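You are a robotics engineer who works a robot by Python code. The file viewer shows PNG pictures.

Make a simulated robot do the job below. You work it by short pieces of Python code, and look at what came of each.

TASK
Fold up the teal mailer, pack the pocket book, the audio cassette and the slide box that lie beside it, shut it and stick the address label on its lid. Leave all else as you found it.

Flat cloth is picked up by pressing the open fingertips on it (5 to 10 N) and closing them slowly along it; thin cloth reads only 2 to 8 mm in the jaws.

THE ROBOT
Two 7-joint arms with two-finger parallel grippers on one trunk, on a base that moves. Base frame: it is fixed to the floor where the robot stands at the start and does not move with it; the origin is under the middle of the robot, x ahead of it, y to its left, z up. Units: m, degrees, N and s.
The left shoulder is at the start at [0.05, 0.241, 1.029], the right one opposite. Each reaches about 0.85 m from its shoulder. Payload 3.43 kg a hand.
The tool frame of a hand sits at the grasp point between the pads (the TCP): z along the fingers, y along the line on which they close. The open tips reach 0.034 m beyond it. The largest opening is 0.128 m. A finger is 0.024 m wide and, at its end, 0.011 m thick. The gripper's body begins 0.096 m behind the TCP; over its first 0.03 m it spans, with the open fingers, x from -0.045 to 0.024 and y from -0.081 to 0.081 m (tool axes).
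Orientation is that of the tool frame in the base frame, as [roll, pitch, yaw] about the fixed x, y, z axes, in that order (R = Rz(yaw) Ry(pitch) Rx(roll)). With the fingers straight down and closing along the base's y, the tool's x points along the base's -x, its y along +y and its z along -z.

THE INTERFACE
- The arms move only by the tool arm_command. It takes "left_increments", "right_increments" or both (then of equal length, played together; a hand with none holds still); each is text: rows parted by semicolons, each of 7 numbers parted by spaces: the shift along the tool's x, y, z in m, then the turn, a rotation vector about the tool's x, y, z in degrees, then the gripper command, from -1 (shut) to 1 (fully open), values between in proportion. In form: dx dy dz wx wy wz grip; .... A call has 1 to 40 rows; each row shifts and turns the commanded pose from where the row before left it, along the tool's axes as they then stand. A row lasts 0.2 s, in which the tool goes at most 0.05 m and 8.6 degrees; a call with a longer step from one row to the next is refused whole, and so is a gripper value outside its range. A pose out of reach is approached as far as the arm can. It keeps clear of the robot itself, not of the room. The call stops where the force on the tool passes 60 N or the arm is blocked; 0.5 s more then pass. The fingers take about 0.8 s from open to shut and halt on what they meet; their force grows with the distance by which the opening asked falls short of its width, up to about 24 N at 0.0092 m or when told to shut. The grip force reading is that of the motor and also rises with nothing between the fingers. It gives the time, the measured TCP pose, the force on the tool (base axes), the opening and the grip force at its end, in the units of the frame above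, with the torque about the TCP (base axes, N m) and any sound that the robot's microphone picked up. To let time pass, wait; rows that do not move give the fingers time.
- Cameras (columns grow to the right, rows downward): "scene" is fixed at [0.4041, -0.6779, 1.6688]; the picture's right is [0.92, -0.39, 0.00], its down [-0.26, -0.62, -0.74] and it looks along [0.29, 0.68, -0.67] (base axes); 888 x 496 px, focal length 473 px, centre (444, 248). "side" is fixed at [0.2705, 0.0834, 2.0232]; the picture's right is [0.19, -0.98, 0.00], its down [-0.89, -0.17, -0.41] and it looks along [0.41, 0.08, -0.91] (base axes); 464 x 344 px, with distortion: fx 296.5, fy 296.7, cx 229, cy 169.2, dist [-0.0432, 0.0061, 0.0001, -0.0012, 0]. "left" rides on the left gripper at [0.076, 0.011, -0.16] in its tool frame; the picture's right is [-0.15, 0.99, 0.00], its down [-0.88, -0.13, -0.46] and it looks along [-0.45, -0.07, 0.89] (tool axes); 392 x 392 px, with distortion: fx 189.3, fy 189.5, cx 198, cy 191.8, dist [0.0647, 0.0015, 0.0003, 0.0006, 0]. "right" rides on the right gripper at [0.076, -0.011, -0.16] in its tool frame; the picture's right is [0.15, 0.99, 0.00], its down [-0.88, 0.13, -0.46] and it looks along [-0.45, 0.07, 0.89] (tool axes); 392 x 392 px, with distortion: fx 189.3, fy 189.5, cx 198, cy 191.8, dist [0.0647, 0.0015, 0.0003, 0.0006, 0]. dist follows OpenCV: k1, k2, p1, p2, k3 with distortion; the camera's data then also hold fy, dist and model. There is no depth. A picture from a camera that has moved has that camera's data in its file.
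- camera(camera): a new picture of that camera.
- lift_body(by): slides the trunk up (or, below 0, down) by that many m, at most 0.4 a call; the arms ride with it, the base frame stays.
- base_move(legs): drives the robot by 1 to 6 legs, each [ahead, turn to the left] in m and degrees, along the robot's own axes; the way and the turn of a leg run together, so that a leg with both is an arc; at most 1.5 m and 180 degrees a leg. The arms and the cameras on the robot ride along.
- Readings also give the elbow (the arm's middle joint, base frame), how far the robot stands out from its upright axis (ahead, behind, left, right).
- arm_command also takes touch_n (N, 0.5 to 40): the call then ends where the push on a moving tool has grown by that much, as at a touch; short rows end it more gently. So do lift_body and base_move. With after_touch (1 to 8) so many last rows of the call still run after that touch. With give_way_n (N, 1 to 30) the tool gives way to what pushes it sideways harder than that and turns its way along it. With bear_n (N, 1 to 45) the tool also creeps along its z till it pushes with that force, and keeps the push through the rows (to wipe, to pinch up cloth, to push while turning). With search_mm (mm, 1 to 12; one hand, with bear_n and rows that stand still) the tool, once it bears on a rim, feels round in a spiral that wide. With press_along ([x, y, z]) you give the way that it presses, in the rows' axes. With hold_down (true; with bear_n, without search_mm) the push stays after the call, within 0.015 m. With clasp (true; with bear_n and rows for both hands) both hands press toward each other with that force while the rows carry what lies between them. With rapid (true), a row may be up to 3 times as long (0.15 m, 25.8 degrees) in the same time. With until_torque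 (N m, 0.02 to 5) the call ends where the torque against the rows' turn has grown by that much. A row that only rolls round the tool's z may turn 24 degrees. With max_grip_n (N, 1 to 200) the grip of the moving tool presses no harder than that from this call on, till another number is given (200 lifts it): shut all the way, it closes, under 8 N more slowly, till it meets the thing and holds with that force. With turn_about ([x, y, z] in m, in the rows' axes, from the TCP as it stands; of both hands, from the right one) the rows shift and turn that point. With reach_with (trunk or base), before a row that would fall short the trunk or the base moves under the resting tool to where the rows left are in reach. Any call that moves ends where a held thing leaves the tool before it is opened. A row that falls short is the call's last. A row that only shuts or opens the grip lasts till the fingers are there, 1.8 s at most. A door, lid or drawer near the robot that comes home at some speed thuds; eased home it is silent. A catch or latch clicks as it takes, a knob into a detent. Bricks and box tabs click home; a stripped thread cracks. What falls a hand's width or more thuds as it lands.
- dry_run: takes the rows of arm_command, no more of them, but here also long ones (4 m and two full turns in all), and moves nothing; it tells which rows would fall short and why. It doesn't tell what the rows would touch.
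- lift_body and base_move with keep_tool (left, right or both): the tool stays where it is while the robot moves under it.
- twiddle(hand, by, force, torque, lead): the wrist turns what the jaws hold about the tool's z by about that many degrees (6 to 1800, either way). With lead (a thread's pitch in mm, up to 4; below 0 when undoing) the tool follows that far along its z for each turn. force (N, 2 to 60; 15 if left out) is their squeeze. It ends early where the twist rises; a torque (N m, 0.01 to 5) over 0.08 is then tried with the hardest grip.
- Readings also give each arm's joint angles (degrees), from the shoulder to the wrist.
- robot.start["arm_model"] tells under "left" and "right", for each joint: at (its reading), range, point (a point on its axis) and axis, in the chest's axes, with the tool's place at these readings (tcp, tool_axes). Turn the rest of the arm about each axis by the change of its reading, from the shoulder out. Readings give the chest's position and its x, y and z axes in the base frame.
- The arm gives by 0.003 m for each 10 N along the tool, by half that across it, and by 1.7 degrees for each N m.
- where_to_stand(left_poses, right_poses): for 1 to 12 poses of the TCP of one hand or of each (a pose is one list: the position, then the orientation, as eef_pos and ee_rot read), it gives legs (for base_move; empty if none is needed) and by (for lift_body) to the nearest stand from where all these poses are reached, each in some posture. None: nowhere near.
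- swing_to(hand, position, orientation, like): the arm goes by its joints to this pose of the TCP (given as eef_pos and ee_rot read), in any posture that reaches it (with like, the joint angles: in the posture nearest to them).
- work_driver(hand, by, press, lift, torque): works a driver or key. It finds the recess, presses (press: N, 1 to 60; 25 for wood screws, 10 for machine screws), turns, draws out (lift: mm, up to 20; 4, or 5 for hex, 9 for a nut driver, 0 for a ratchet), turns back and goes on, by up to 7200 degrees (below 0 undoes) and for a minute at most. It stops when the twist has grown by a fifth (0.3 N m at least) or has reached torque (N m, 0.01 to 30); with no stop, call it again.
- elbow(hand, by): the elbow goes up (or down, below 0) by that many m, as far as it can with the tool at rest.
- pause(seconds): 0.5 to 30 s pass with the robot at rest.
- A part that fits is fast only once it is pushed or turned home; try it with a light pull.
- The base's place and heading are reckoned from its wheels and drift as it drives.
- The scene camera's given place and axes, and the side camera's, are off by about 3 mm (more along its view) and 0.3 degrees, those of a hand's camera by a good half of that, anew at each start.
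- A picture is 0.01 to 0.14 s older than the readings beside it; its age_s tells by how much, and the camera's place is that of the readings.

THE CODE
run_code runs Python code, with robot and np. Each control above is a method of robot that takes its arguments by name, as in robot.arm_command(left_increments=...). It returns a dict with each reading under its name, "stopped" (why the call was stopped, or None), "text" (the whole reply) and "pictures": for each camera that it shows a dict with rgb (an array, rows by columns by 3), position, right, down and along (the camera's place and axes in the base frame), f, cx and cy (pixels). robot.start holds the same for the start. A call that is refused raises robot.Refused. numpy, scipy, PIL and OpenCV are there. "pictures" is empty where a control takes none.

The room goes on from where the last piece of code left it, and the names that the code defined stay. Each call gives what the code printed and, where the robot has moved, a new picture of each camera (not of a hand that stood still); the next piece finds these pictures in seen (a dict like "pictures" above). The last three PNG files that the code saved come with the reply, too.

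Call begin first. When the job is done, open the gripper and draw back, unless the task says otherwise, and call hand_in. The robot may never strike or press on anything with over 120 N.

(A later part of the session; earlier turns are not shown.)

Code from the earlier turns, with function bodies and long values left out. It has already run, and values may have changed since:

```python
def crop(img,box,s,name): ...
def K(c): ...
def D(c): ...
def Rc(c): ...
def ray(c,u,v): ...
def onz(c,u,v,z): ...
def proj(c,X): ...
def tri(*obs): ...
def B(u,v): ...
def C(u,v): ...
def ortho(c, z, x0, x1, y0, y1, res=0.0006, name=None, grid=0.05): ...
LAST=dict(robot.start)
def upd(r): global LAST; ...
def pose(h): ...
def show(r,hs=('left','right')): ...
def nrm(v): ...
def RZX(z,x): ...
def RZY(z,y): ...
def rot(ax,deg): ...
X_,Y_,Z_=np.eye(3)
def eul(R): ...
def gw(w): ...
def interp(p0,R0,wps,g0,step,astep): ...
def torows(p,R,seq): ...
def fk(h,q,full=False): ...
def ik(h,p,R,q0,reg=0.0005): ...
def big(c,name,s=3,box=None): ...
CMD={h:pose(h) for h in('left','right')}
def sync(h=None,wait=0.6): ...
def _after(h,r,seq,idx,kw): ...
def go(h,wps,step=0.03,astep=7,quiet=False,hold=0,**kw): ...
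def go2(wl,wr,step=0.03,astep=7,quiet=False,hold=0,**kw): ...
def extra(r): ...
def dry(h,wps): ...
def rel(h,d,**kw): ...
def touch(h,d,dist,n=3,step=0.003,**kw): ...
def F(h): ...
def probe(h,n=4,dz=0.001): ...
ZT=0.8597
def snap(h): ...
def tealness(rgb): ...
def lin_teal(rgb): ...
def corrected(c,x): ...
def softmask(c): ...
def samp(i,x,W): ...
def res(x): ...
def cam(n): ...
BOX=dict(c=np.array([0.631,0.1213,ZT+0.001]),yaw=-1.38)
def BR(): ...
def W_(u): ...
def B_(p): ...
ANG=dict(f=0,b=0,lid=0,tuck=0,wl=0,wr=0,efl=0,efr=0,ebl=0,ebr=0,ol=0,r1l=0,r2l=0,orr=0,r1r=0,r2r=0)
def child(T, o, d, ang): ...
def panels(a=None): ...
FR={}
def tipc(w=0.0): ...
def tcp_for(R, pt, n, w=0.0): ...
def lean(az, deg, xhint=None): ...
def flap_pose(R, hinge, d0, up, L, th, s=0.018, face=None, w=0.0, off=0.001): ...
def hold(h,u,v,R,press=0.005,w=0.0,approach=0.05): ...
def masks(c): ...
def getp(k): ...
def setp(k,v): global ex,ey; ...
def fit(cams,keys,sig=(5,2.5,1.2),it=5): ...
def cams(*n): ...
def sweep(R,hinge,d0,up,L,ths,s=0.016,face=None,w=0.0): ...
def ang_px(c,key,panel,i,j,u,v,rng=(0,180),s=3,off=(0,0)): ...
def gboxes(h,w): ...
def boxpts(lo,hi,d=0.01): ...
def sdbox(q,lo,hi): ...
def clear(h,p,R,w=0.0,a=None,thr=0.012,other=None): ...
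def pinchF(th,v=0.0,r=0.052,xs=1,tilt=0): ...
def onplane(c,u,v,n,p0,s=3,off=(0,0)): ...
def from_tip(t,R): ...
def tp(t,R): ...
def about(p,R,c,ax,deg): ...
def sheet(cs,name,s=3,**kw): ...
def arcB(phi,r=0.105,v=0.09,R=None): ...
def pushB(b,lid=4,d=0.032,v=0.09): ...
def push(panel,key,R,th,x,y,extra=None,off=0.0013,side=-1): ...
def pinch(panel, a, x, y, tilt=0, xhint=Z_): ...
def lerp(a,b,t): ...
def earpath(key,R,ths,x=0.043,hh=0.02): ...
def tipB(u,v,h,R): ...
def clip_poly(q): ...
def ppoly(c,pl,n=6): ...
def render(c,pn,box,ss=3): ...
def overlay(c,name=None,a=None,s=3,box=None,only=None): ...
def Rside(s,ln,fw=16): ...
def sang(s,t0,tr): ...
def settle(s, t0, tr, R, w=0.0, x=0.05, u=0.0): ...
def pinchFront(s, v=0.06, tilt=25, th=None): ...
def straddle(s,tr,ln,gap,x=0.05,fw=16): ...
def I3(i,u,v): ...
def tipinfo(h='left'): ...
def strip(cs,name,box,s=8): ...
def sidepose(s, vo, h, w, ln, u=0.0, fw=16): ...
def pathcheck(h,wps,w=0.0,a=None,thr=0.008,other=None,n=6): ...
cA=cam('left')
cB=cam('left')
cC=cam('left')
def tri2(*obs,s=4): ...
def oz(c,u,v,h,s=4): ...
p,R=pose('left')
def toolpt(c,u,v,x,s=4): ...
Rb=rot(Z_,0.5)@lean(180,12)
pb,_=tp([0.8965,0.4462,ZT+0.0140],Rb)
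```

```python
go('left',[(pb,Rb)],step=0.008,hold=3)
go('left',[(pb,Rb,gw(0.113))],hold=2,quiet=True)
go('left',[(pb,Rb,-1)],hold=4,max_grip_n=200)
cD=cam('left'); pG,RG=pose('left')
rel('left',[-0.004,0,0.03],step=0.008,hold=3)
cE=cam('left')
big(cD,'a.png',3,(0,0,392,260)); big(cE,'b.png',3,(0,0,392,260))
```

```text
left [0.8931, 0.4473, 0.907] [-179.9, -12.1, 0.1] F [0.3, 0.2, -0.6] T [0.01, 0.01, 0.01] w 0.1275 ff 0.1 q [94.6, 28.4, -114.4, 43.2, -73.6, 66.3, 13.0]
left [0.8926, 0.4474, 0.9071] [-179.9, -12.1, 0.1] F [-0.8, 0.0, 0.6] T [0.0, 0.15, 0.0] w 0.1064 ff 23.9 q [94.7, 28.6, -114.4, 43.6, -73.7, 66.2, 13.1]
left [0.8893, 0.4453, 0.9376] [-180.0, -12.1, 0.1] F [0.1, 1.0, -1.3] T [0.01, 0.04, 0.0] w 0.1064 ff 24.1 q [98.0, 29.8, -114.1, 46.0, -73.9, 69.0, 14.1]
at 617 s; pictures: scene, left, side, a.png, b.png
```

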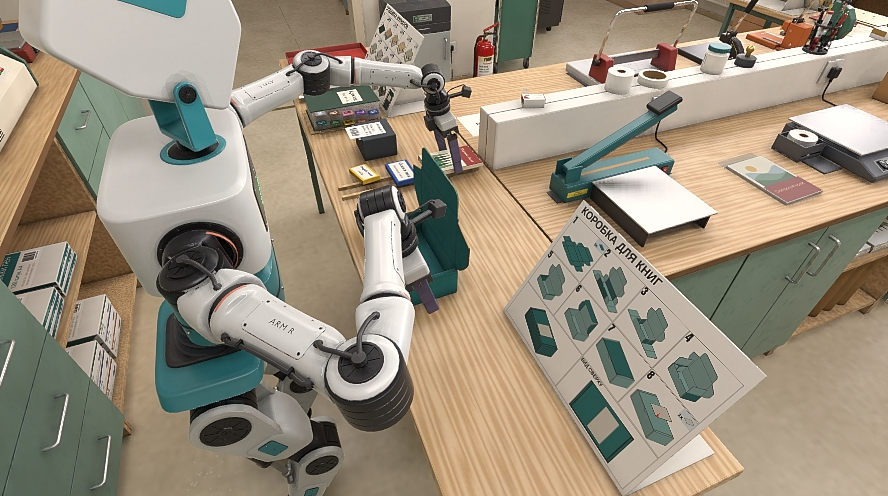

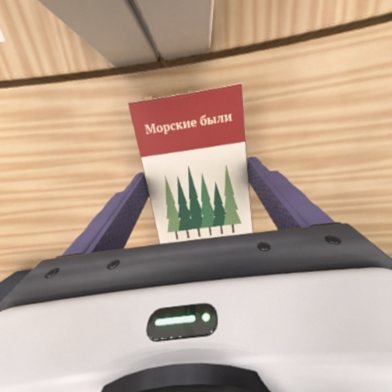

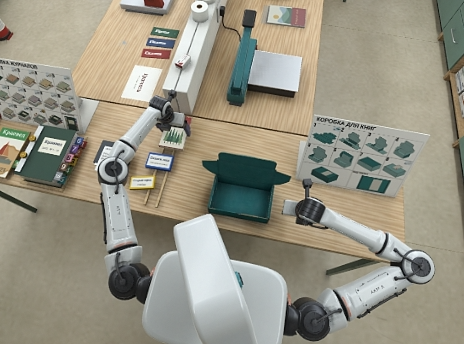

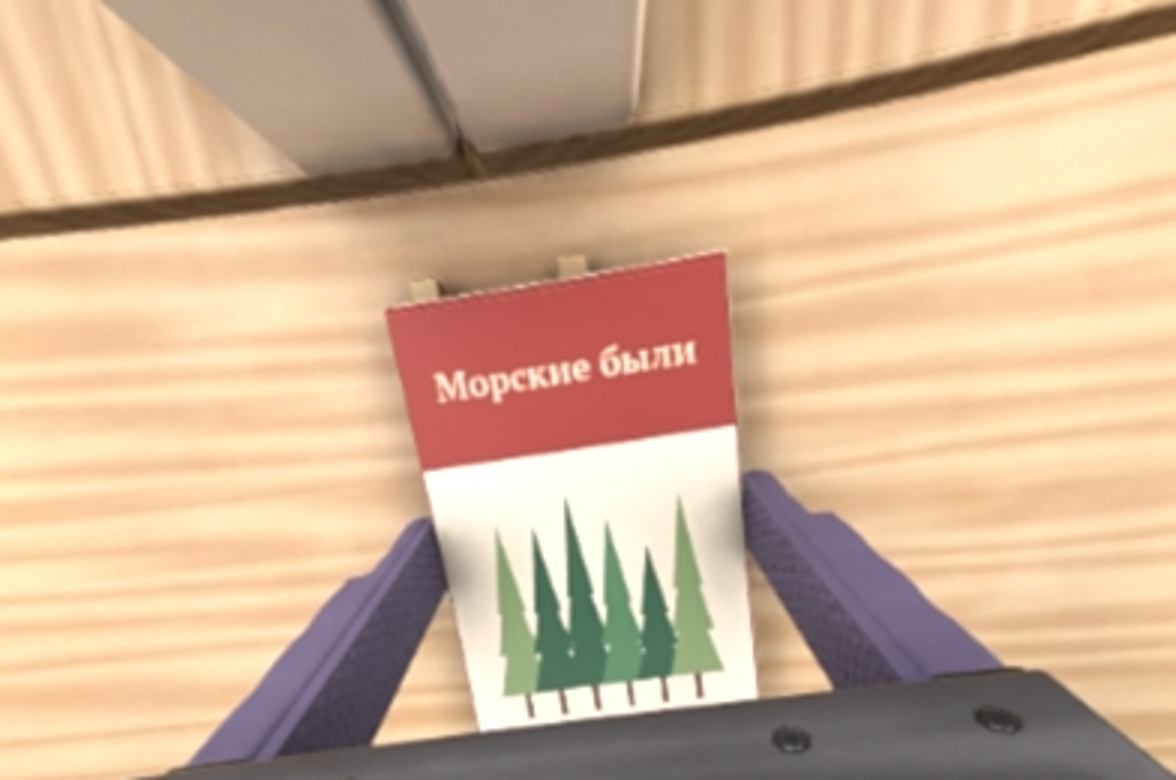

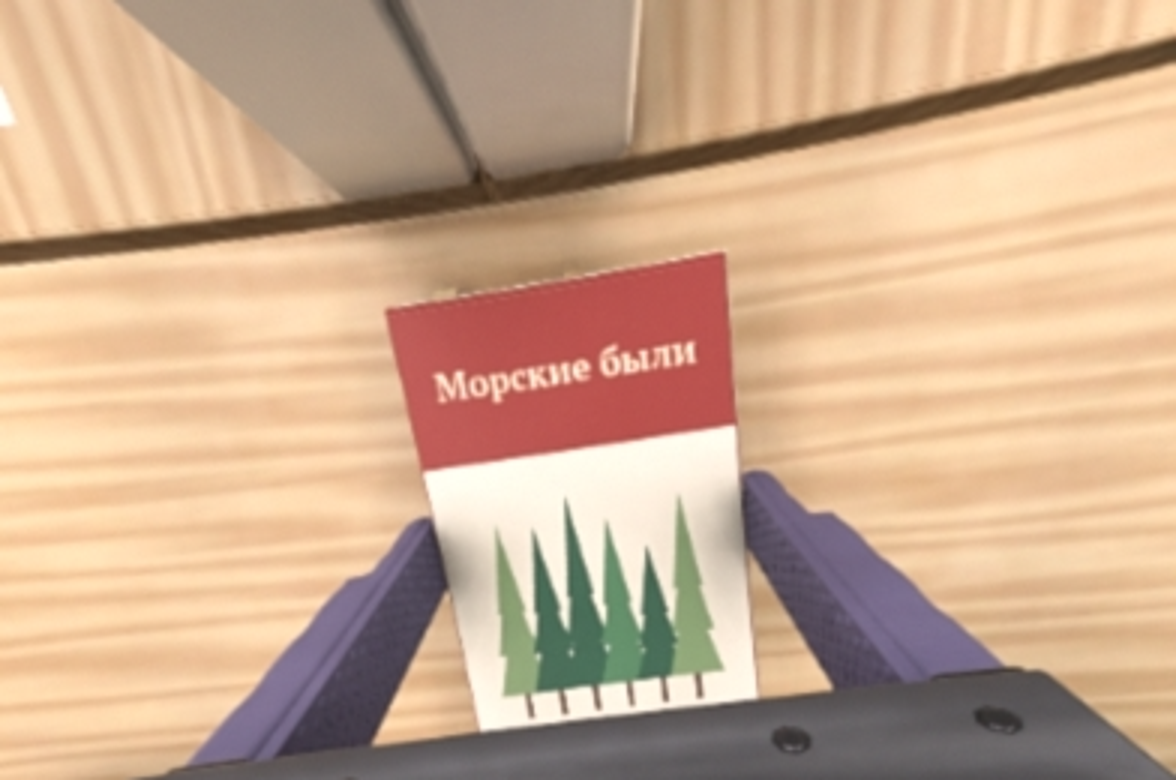

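```python
print([ (j['range']) for j in robot.start['arm_model']['right']['joints']] if 'joints' in robot.start['arm_model']['right'] else robot.start['arm_model']['right'])
go('right',[(np.array([0.60,-0.04,1.06]),rot(Z_,45)@lean(180,20),gw(0.03))],hold=3)
cr=cam('right')
fit([cr,cam('scene'),cam('side')],['x','y','yaw','lid'])
overlay(cr,'a.png',s=4)
def wingpinch(s,a,x=0.033,yl=0.082,tilt=0):
    # pinch wing s from above; x: from the wing's crease, yl: tip's height along the lid; camera toward the crease
    k='wl' if s>0 else 'wr'; panels(a); Rl,tl=FR[k]; d=Rl[:,0]; up=-s*Rl[:,1]
    z=-(up*np.cos(np.radians(tilt))+d*np.sin(np.radians(tilt)))
    return tp(tl+d*x+up*yl,RZX(z,-d))
for tilt in (0,30):
    w0=wingpinch(-1,{},tilt=tilt); w1=wingpinch(-1,dict(b=82,lid=-7),tilt=tilt)
    print(tilt,w0[0],clear('right',*w0,0.02),clear('right',*w1,0.02,dict(b=82,lid=-7)))
    dry('right',[(w0[0]-w0[1][:,2]*0.06,w0[1]),w0,w1])
```

```text
{'at': [134.39, 7.21, -75.05, 76.35, -47.53, 115.16, -94.8], 'range': [[-66.0, 170.0], [-23.0, 147.0], [-147.0, 147.0], [2.0, 144.0], [-164.0, 164.0], [-115.0, 115.0], [-172.0, 172.0]], 'point': [[0.05, -0.1768, 0.0], [0.05, -0.2412, 0.0], [0.1159, -0.2528, 0.0645], [0.2679, -0.2609, 0.2205], [0.2894, -0.1813, 0.2736], [0.305, 0.0027, 0.3603], [0.3049, 0.0027, 0.3053]], 'axis': [[0.0, -1.0, 0.0], [0.6995, 0.0, -0.7146], [0.709, -0.1255, 0.694], [-0.699, -0.256, 0.6678], [0.0761, 0.9018, 0.4253], [-0.9965, 0.0839, 0.0002], [-0.0002, 0.0002, -1.0]], 'slides': [False, False, False, False, False, False, False], 'tcp': [0.3049, 0.0028, 0.1243], 'tool_axes': [[-1.0, 0.0002, 0.0002], [0.0002, 1.0, 0.0002], [-0.0002, 0.0002, -1.0]]}
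right [0.6012, -0.0399, 1.0628] [-180.0, -19.7, 44.9] F [0.3, -0.4, 0.0] T [-0.02, 0.01, -0.03] w 0.0299 ff 0.0 q [101.6, 57.2, -79.7, 129.6, -81.8, 83.9, 29.4]
fit {'x': (648.0, 0.2), 'y': (114.0, 0.2), 'yaw': (-0.5, 0.1), 'lid': (1.4, 0.1)} res 3063
0 [ 0.7199 -0.0264  1.0462] ['wr/tip-1:10'] ['wr/tip1:10']
DRY right 4 every row is in reach
30 [ 0.7198 -0.0434  1.0416] ['wr/tip-1:10'] ['wr/tip-1:10']
DRY right 4 every row is in reach
at 619 s; pictures: scene, right, side, a.png
```

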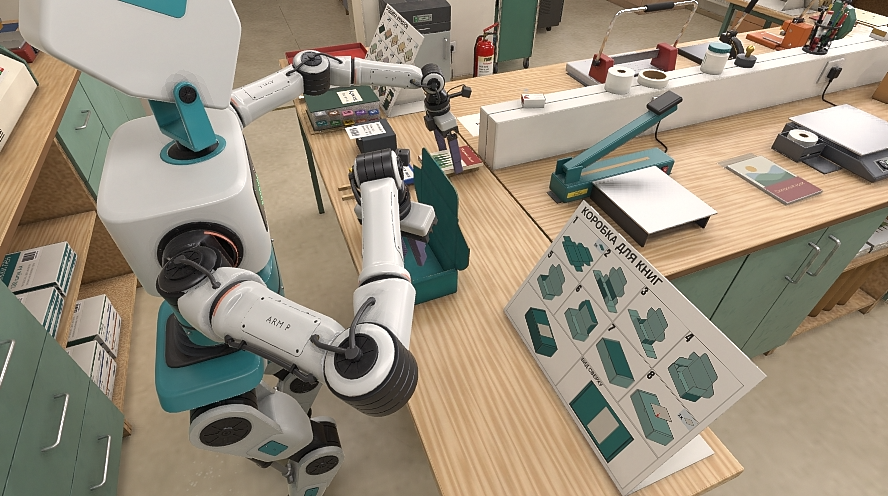

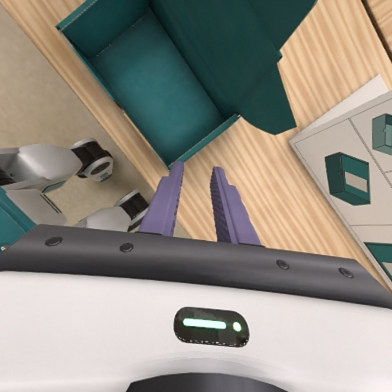

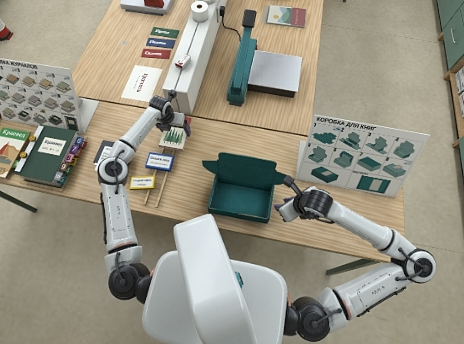

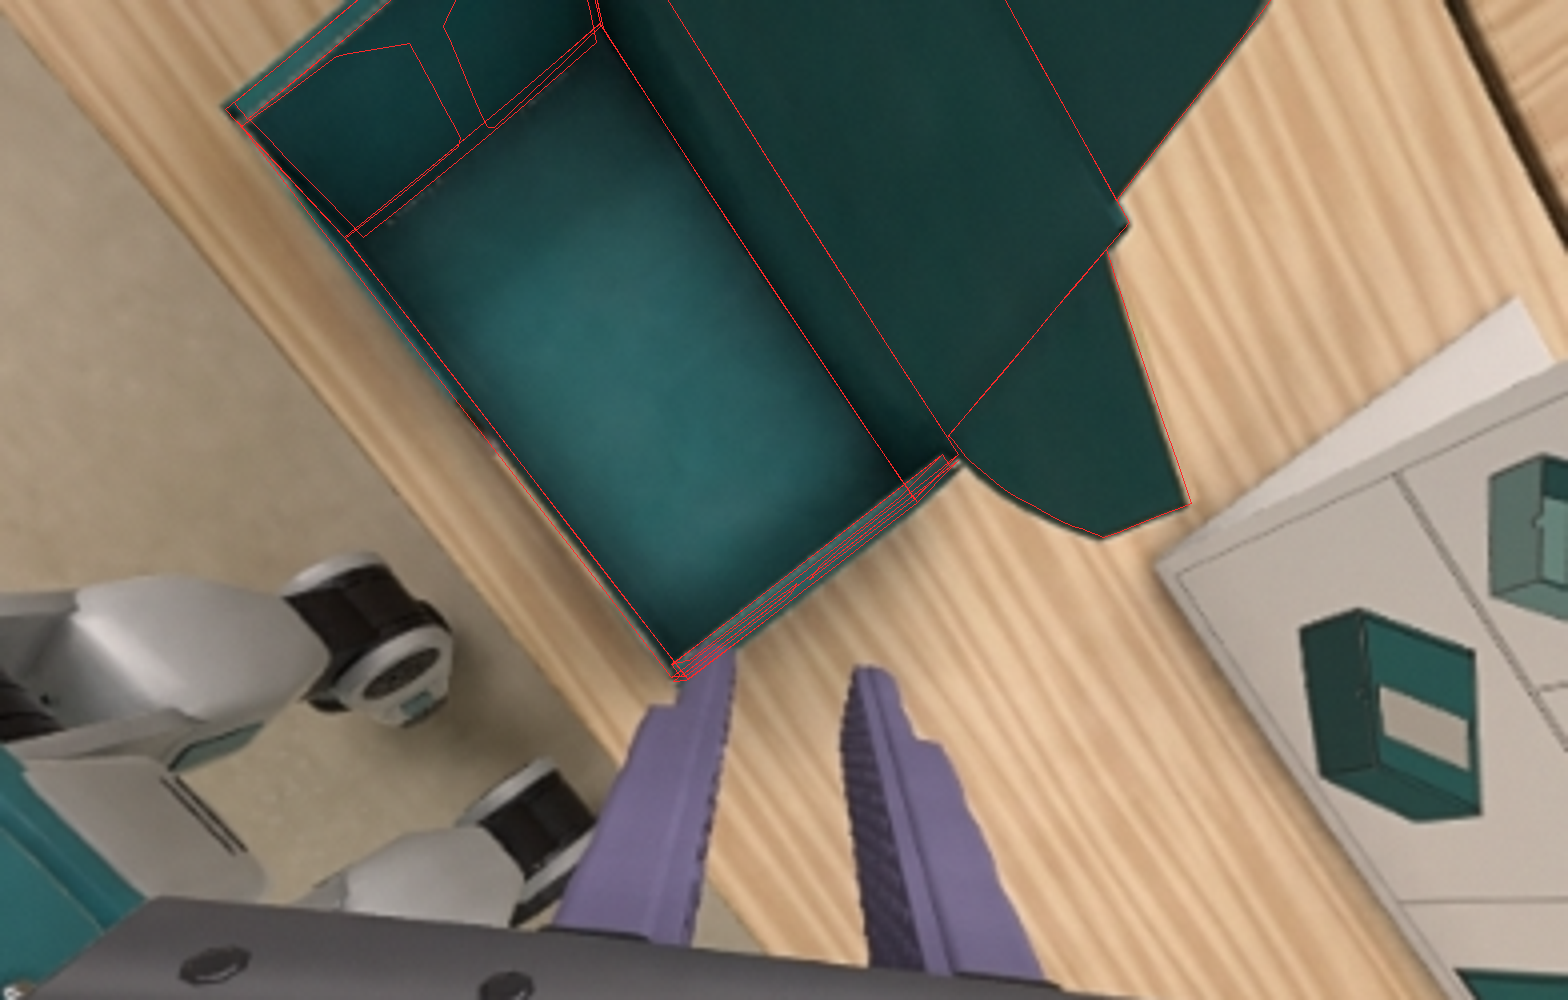

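```python
sync('right',wait=0)
w0=wingpinch(-1,{},x=0.030,tilt=20)
pa=w0[0]-w0[1][:,2]*0.06
wps=[(np.array([0.66,-0.07,1.11]),w0[1]),(pa,w0[1])]
print(pathcheck('right',wps,0.03,thr=0.012))
go('right',wps,hold=2,quiet=True)
go('right',[w0],step=0.012,hold=2)
go('right',[(*w0,gw(0.008))],hold=2,quiet=True)
go('right',[(*w0,-1)],hold=3)
wl_=[wingpinch(-1,dict(b=88-6*t,lid=1.4-8.4*t),x=0.030,tilt=20) for t in (0.33,0.66,1)]
go('right',wl_,step=0.008,astep=2,hold=3)
ANG.update(b=82,lid=-7)
c1=cam('scene'); cr=cam('right')
overlay(c1,'a.png'); overlay(cr,'b.png',s=4)
```

```text
{}
right [0.7197, -0.0359, 1.0434] [-179.5, -20.0, 89.2] F [-0.3, -1.0, 0.7] T [-0.01, 0.02, 0.0] w 0.0299 ff 0.2 q [93.8, 42.6, -79.8, 90.1, -73.7, 87.8, -40.1]
right [0.7202, -0.0366, 1.0442] [-179.4, -20.0, 89.2] F [0.0, -0.1, 0.8] T [0.03, 0.07, 0.06] w 0.002 ff 23.6 q [93.8, 42.7, -79.8, 90.0, -73.6, 87.9, -40.2]
right [0.7555, -0.0351, 1.0397] [-164.7, -19.4, 84.4] F [0.1, -0.1, 0.5] T [-0.09, -0.1, 0.01] w 0.002 ff 23.6 q [93.6, 28.6, -81.1, 60.4, -67.5, 100.7, -50.6]
at 629 s; pictures: scene, right, side, a.png, b.png
```

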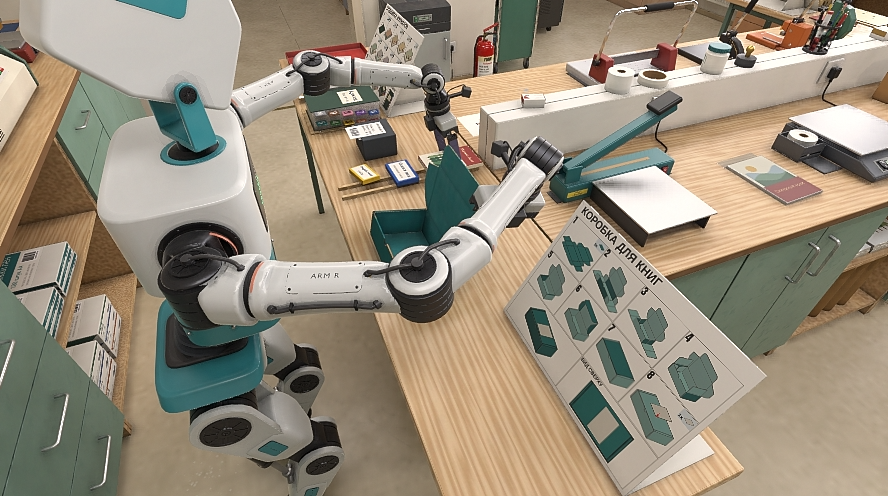

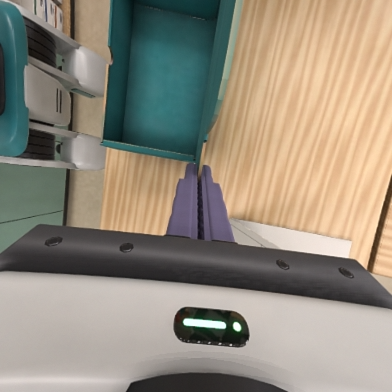

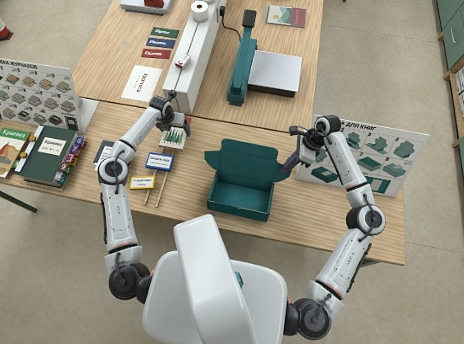

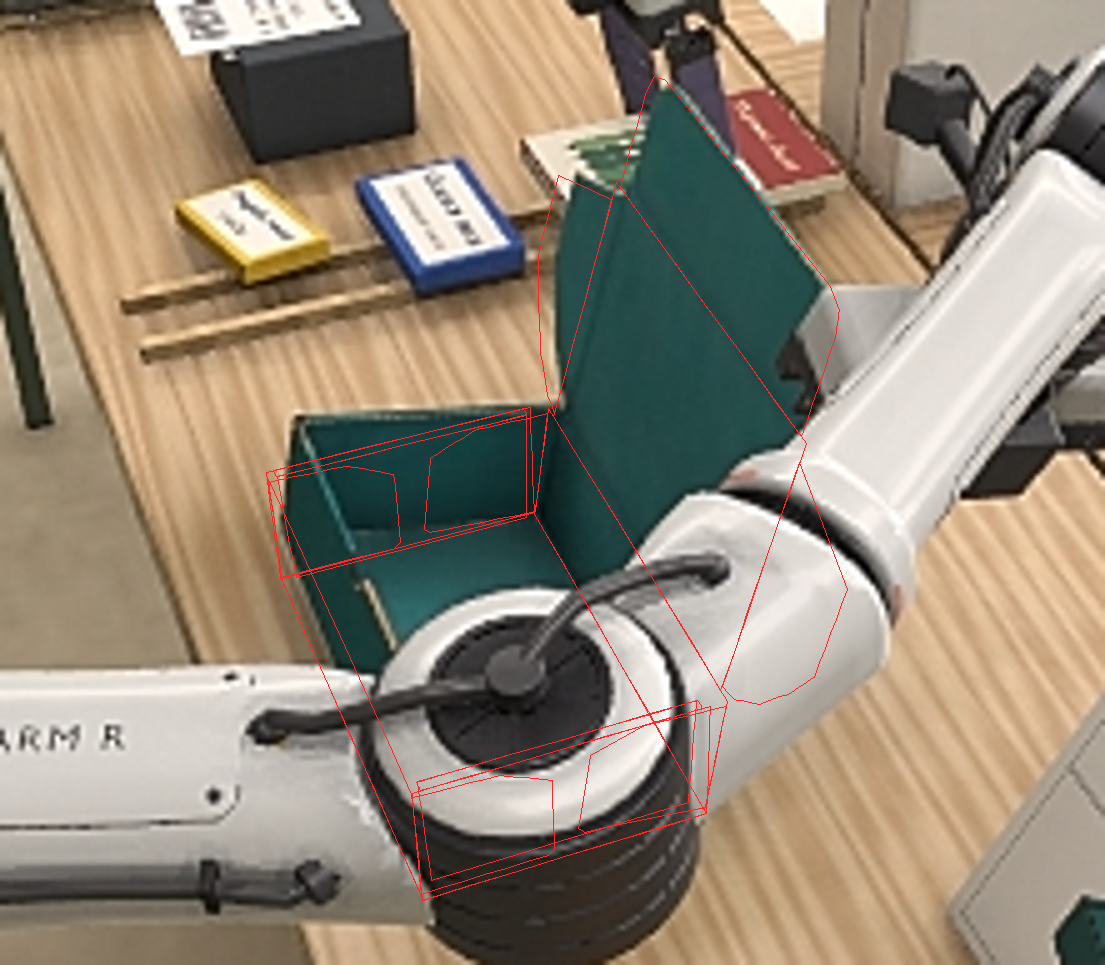

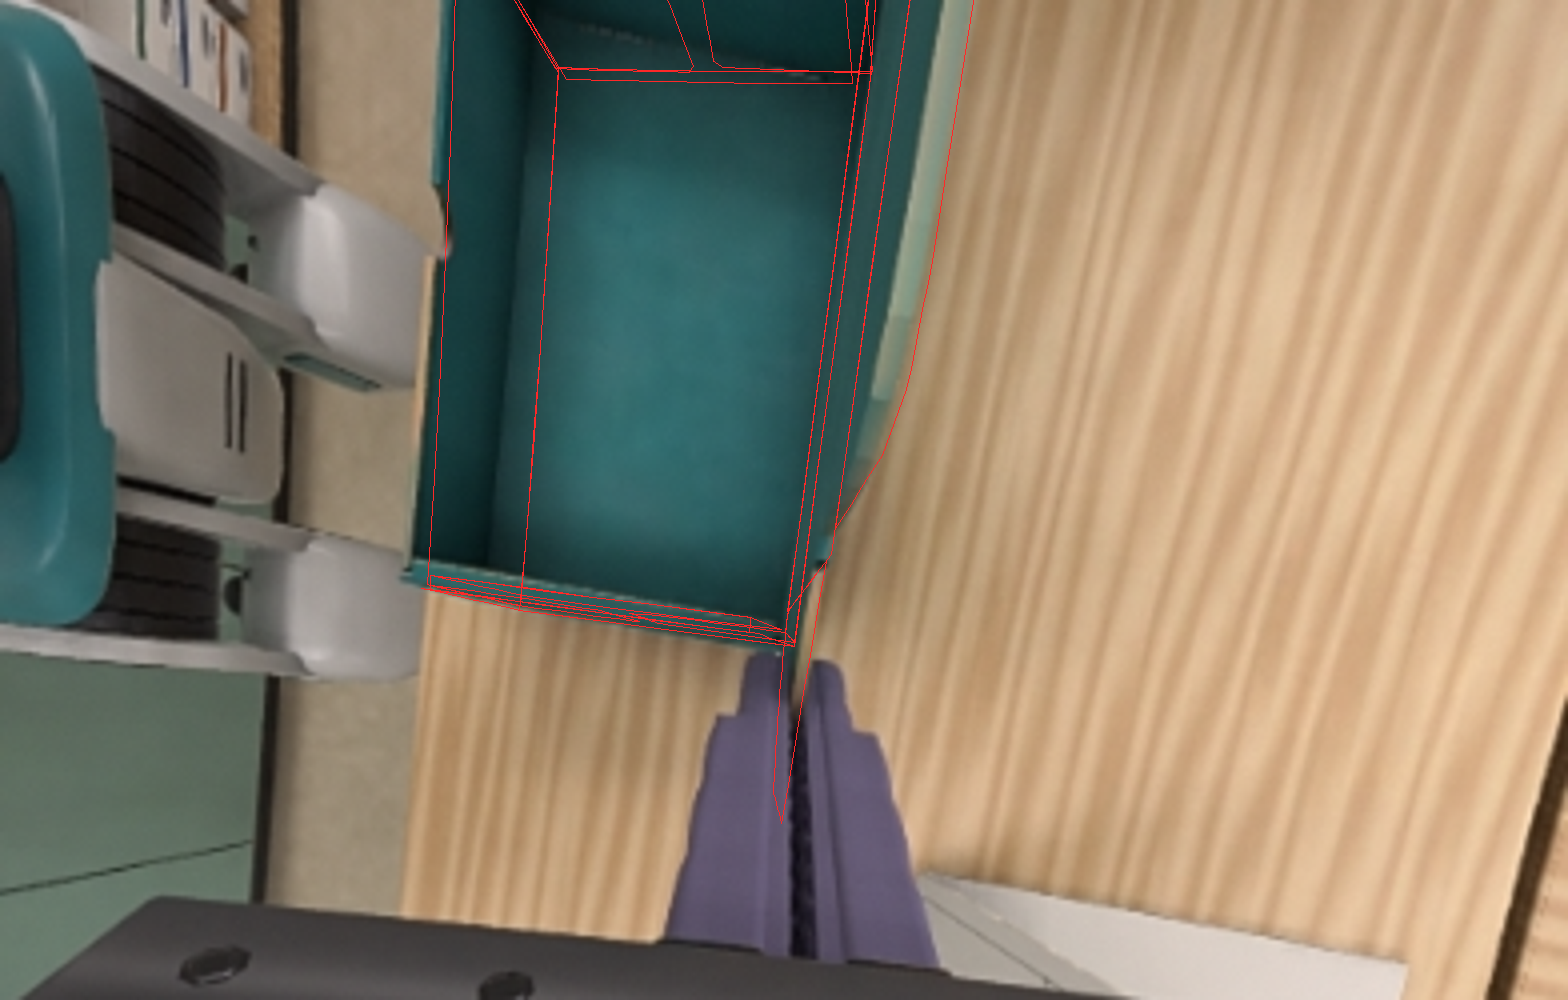

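```python
r=upd(robot.pause(seconds=25)); extra(r); show(r)
c1=cam('scene'); cr=cam('right')
overlay(c1,'a.png'); overlay(cr,'b.png',s=4)
```

```text
left [0.8893, 0.4454, 0.9375] [-180.0, -12.1, 0.1] F [0.4, 0.2, -1.4] T [0.0, 0.05, -0.01] w 0.1064 ff 23.3 q [98.1, 29.8, -114.1, 46.0, -73.9, 69.1, 14.1]
right [0.7555, -0.0351, 1.0397] [-164.7, -19.4, 84.4] F [0.0, 0.9, -0.1] T [-0.08, -0.04, 0.0] w 0.002 ff 23.9 q [93.6, 28.6, -81.1, 60.4, -67.4, 100.7, -50.6]
at 654 s; pictures: scene, side, a.png, b.png
```

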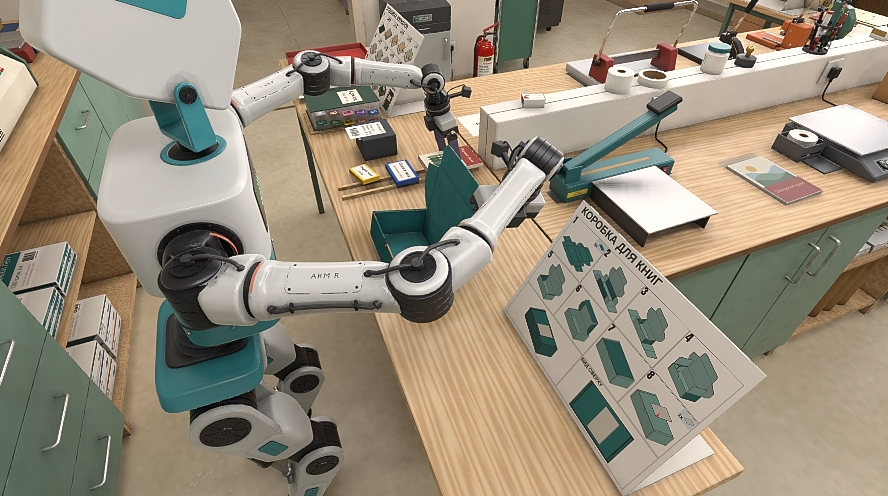

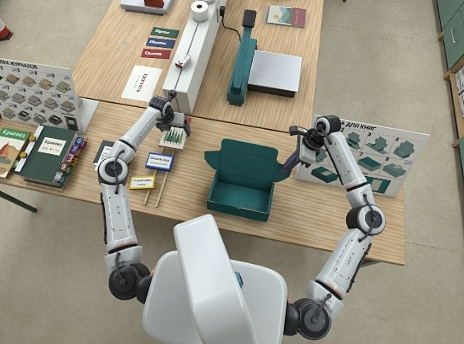

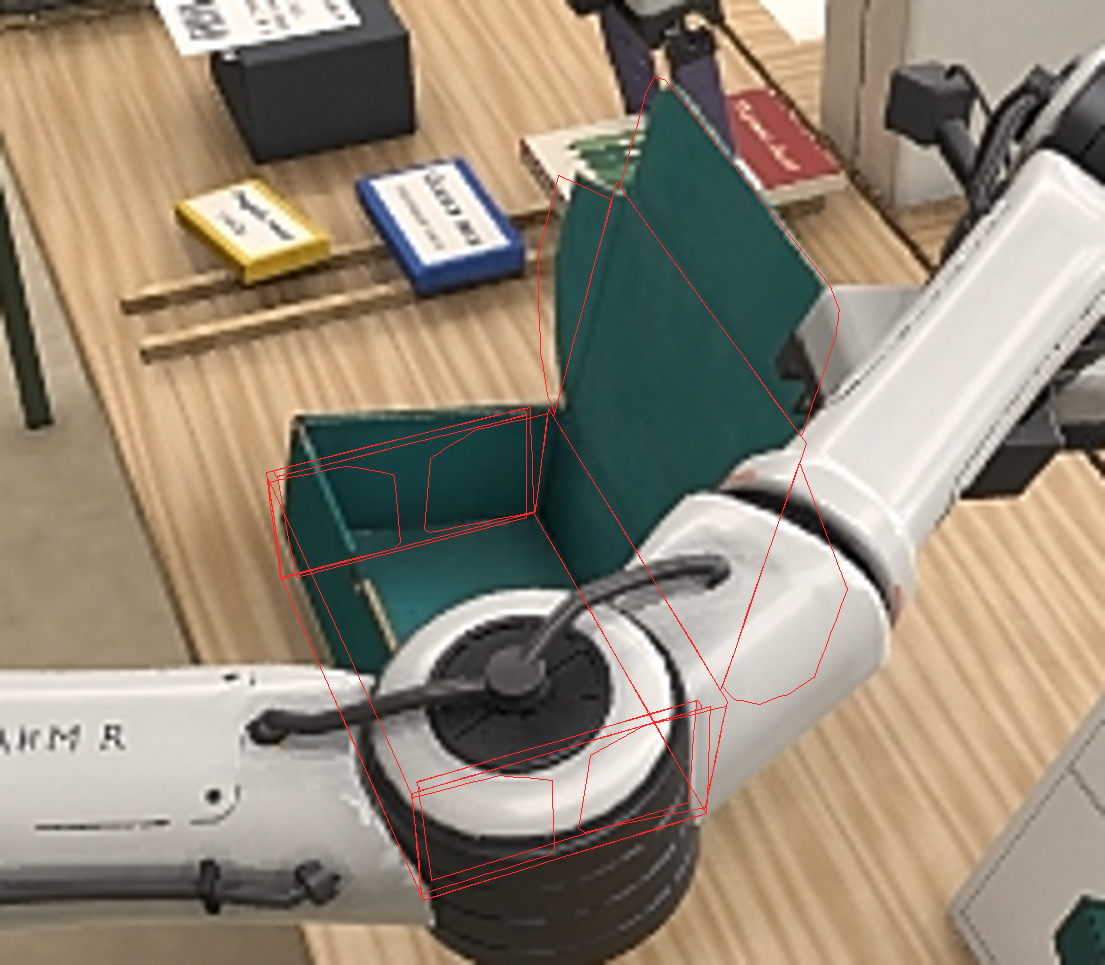

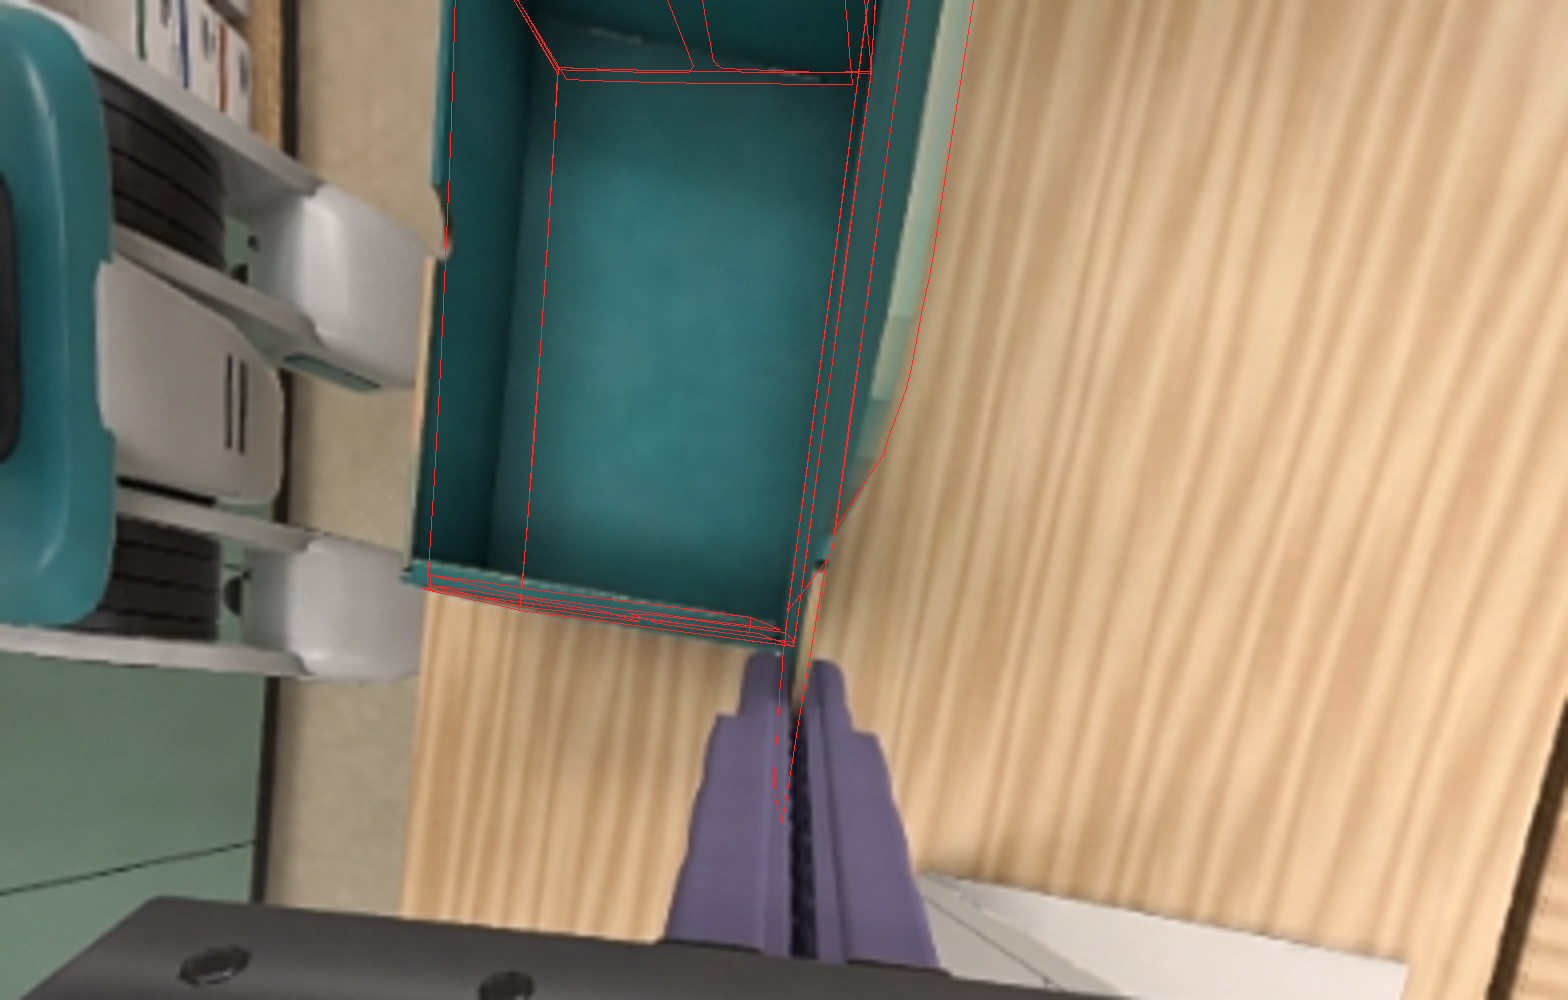

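```python
wl_=[wingpinch(-1,dict(b=88-6*t,lid=1.4-8.4*t),x=0.030,tilt=20) for t in (0.66,0.33,0)]
go('right',wl_,step=0.008,astep=2,hold=3)
ANG.update(b=88,lid=1.4)
p,R=CMD['right']
go('right',[(p,R,gw(0.025))],hold=3,quiet=True)
go('right',[(p-R[:,2]*0.06,R)],hold=1,quiet=True)
wps=[(np.array([0.66,-0.07,1.11]),R),(np.array([0.57,-0.01,1.02]),lean(180,40))]
print(pathcheck('right',wps,0.03,thr=0.012))
go('right',wps,hold=3)
cr=cam('right')
fit([cr,cam('scene'),cam('side')],['x','y','yaw','lid','wr'])
overlay(cr,'a.png',s=4)
```

```text
right [0.718, -0.0358, 1.0436] [-179.5, -20.1, 89.1] F [-1.0, 0.6, 2.3] T [0.06, 0.14, 0.03] w 0.002 ff 24.1 q [93.3, 42.8, -79.2, 90.3, -73.8, 88.0, -40.0]
{}
right [0.6017, -0.0311, 1.0502] [175.6, -33.5, 32.9] F [-0.4, 0.6, -0.5] T [0.0, 0.03, 0.01] w 0.025 ff 0.1 q [101.3, 59.7, -82.8, 143.9, -102.3, 78.6, 55.3]
  > right hand out of reach, approached as far as the arm can: row 13 (row 13: joint 4 at its end (1 is at the shoulder); short by 0.008 m and 5.0 degrees)
fit {'x': (651.2, 0.2), 'y': (112.9, 0.2), 'yaw': (-1.0, 0.1), 'lid': (3.3, 0.2), 'wr': (2.2, 0.7)} res 2664
at 661 s; pictures: scene, right, side, a.png
```

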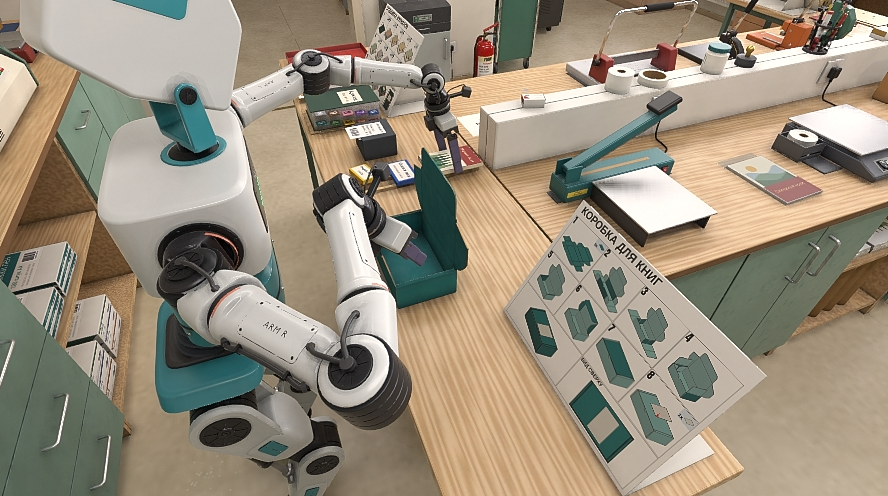

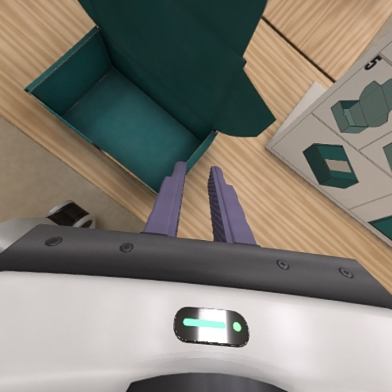

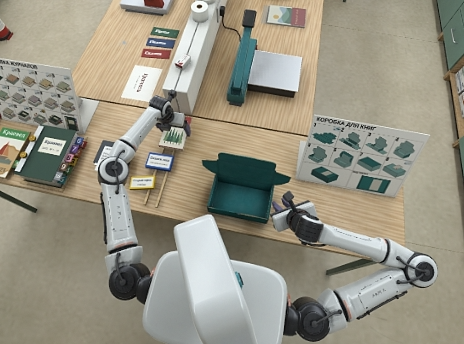

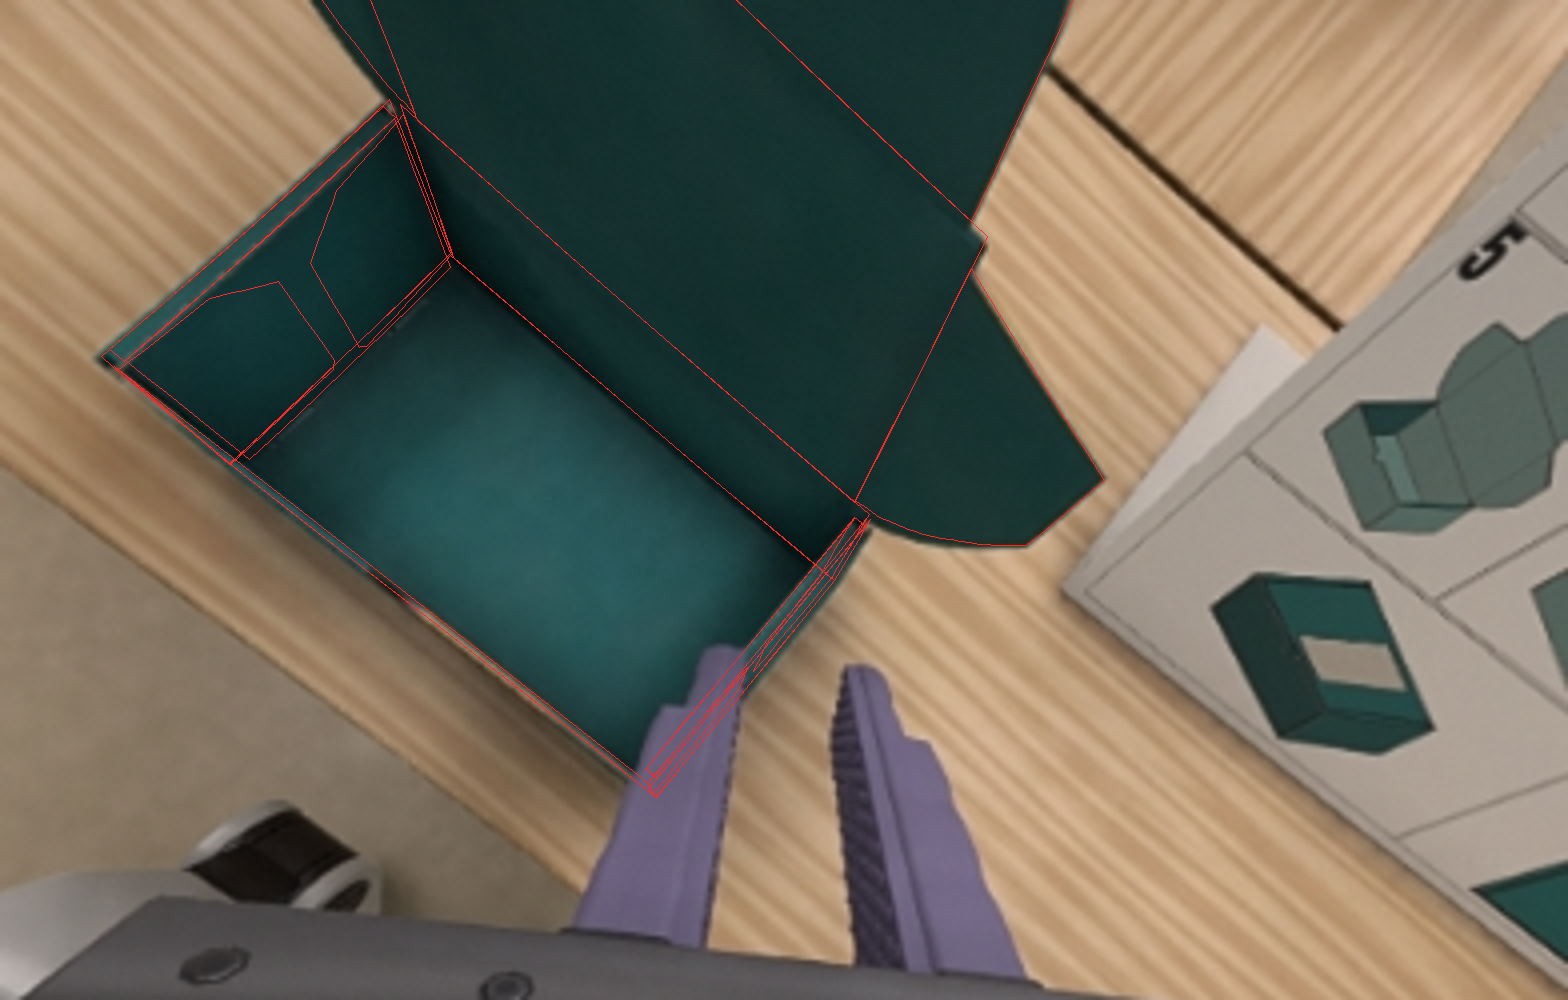

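```python
sync('right',wait=0.5)
ph,Rh=sidepose(-1,0.1135+0.015,0.032,0.03,0.0,u=0.005,fw=33); Rh=rot(Z_,BOX['yaw'])@Rh
ph=W_([0.005,-0.1135,0.032])-Rh[:,2]*0.034
wps=[(ph+[0,0,0.075],Rh,gw(0.03)),(ph,Rh)]
print(pathcheck('right',wps,0.03)); dry('right',wps)
Rp=rot(Z_,-90+BOX['yaw'])@lean(180,12)
for u,h in[(-0.03,0.09),(0.0,0.09),(0.004,0.05),(0.002,0.005)]:
    print(u,h,clear('left',*tipB(u,0,h,Rp),0.1064,thr=0.03,other=(ph,Rh,0.009)))
```

```text
{}
DRY right 3 every row is in reach
-0.03 0.09 ['f/tip1:24', 'lid/body:17', 'tuck/body:15', 'otherhand/cam:12']
0.0 0.09 ['f/tip1:20', 'b/tip-1:20', 'lid/fin-1:-0', 'tuck/body:-15', 'otherhand/cam:12']
0.004 0.05 ['f/tip1:9', 'b/tip-1:3', 'lid/body:-17', 'tuck/body:-18', 'wl/body:26', 'otherhand/cam:13']
0.002 0.005 ['floor/tip1:3', 'f/fin1:2', 'b/fin-1:-0', 'lid/body:-15', 'tuck/body:6', 'wl/body:20', 'otherhand/cam:16', 'table/tip1:4', 'table/tip-1:4']
at 662 s; pictures: scene, side
```

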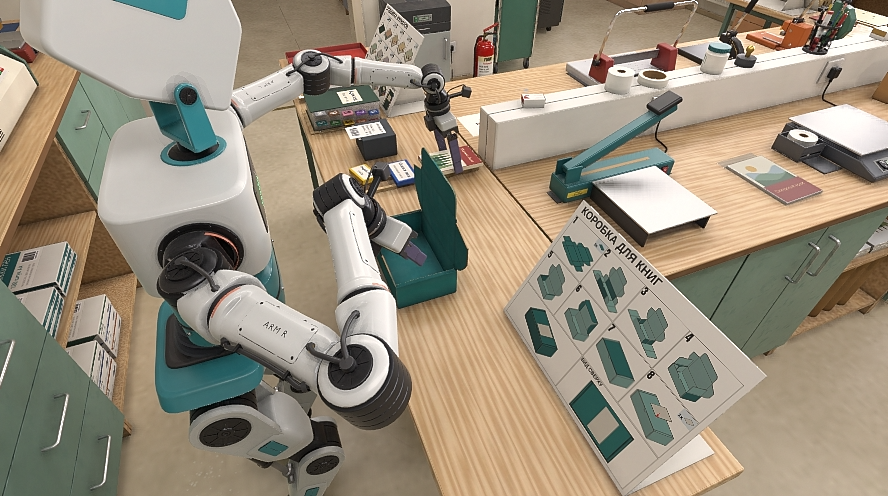

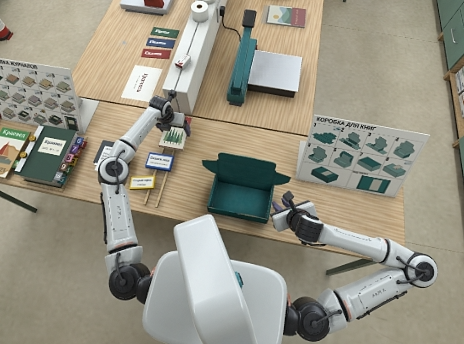

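```python
Rh=rot(Z_,BOX['yaw'])@Rside(-1,0,38); ph=W_([-0.005,-0.1135,0.036])-Rh[:,2]*0.034
wps=[(ph+[0.01,0,0.07],Rh,gw(0.03)),(ph,Rh)]
print(pathcheck('right',wps,0.03)); dry('right',wps)
go('right',wps[:1],hold=2,quiet=True)
go('right',wps[1:],step=0.012,hold=2,quiet=True); tipinfo('right')
go('right',[(ph,Rh,gw(0.014))],hold=2,quiet=True); go('right',[(ph,Rh,-1)],hold=3,quiet=True); tipinfo('right')
rel('right',[0,0,-0.001],hold=2,quiet=True); tipinfo('right')
sync('left',wait=0)
wl_=[(np.array([0.86,0.445,0.985]),CMD['left'][1]),(np.array([0.66,0.43,0.99]),rot(Z_,-45)@lean(180,12)),tipB(-0.03,0.27,0.095,Rp),tipB(-0.03,0.0,0.09,Rp)]
print(pathcheck('left',wl_,0.1064,thr=0.02,other=(ph,Rh,0.009))); dry('left',wl_)
```

```text
{}
DRY right 3 every row is in reach
w 0.0299 tips [  -8.4 -128.8   33.5] [ -7.7 -98.9  33.6] F [0.0, 0.2, -0.9] T [0.0, 0.0, 0.04] ff 0.1
w 0.0087 tips [  -8.  -117.9   33.5] [  -7.9 -109.2   33.5] F [-0.1, 0.3, 0.3] T [0.03, -0.01, 0.03] ff 23.5
w 0.0087 tips [  -8.1 -118.1   33.5] [  -7.9 -109.4   33.5] F [0.0, 0.6, 0.3] T [0.07, -0.03, 0.05] ff 24.2
{'tuck/body': 15.0, 'r1l/tip-1': 18.0, 'r2l/tip-1': 18.0, 'lid/body': 17.0, 'otherhand/cam': 13.0}
DRY left 9 every row is in reach
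at 668 s; pictures: scene, right, side
```

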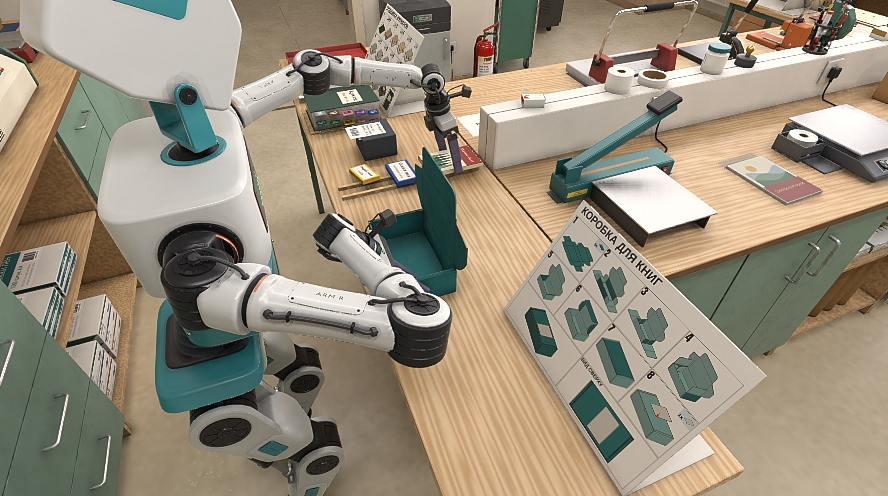

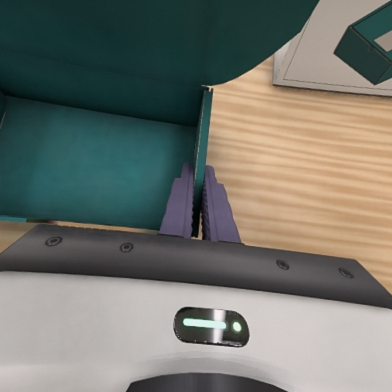

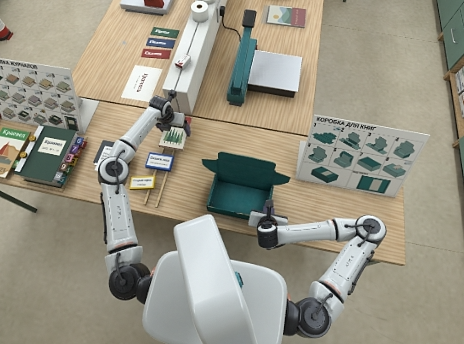

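```python
go('left',wl_[:3],step=0.025,astep=6,hold=1,quiet=True)
go('left',[tipB(-0.03,0.004,0.09,Rp)],step=0.02,hold=3)
cl=cam('left'); cr=cam('right'); show(LAST,('right',))
overlay(cl,'a.png',s=4); overlay(cr,'b.png',s=4)
```

```text
left [0.62, 0.1239, 0.9832] [-179.9, -11.9, -90.6] F [0.3, -0.5, -2.0] T [-0.01, 0.02, 0.01] w 0.1064 ff 23.5 q [111.2, 22.1, -107.5, 106.3, -70.8, 64.6, -12.1]
right [0.6201, 0.0, 0.9209] [-179.8, -38.2, -2.3] F [-0.2, -0.5, -0.3] T [-0.01, 0.03, 0.0] w 0.0087 ff 23.9 q [84.1, 34.9, -102.3, 138.4, -141.4, 95.0, 107.7]
heard click, click
at 676 s; pictures: scene, left, side, a.png, b.png
```

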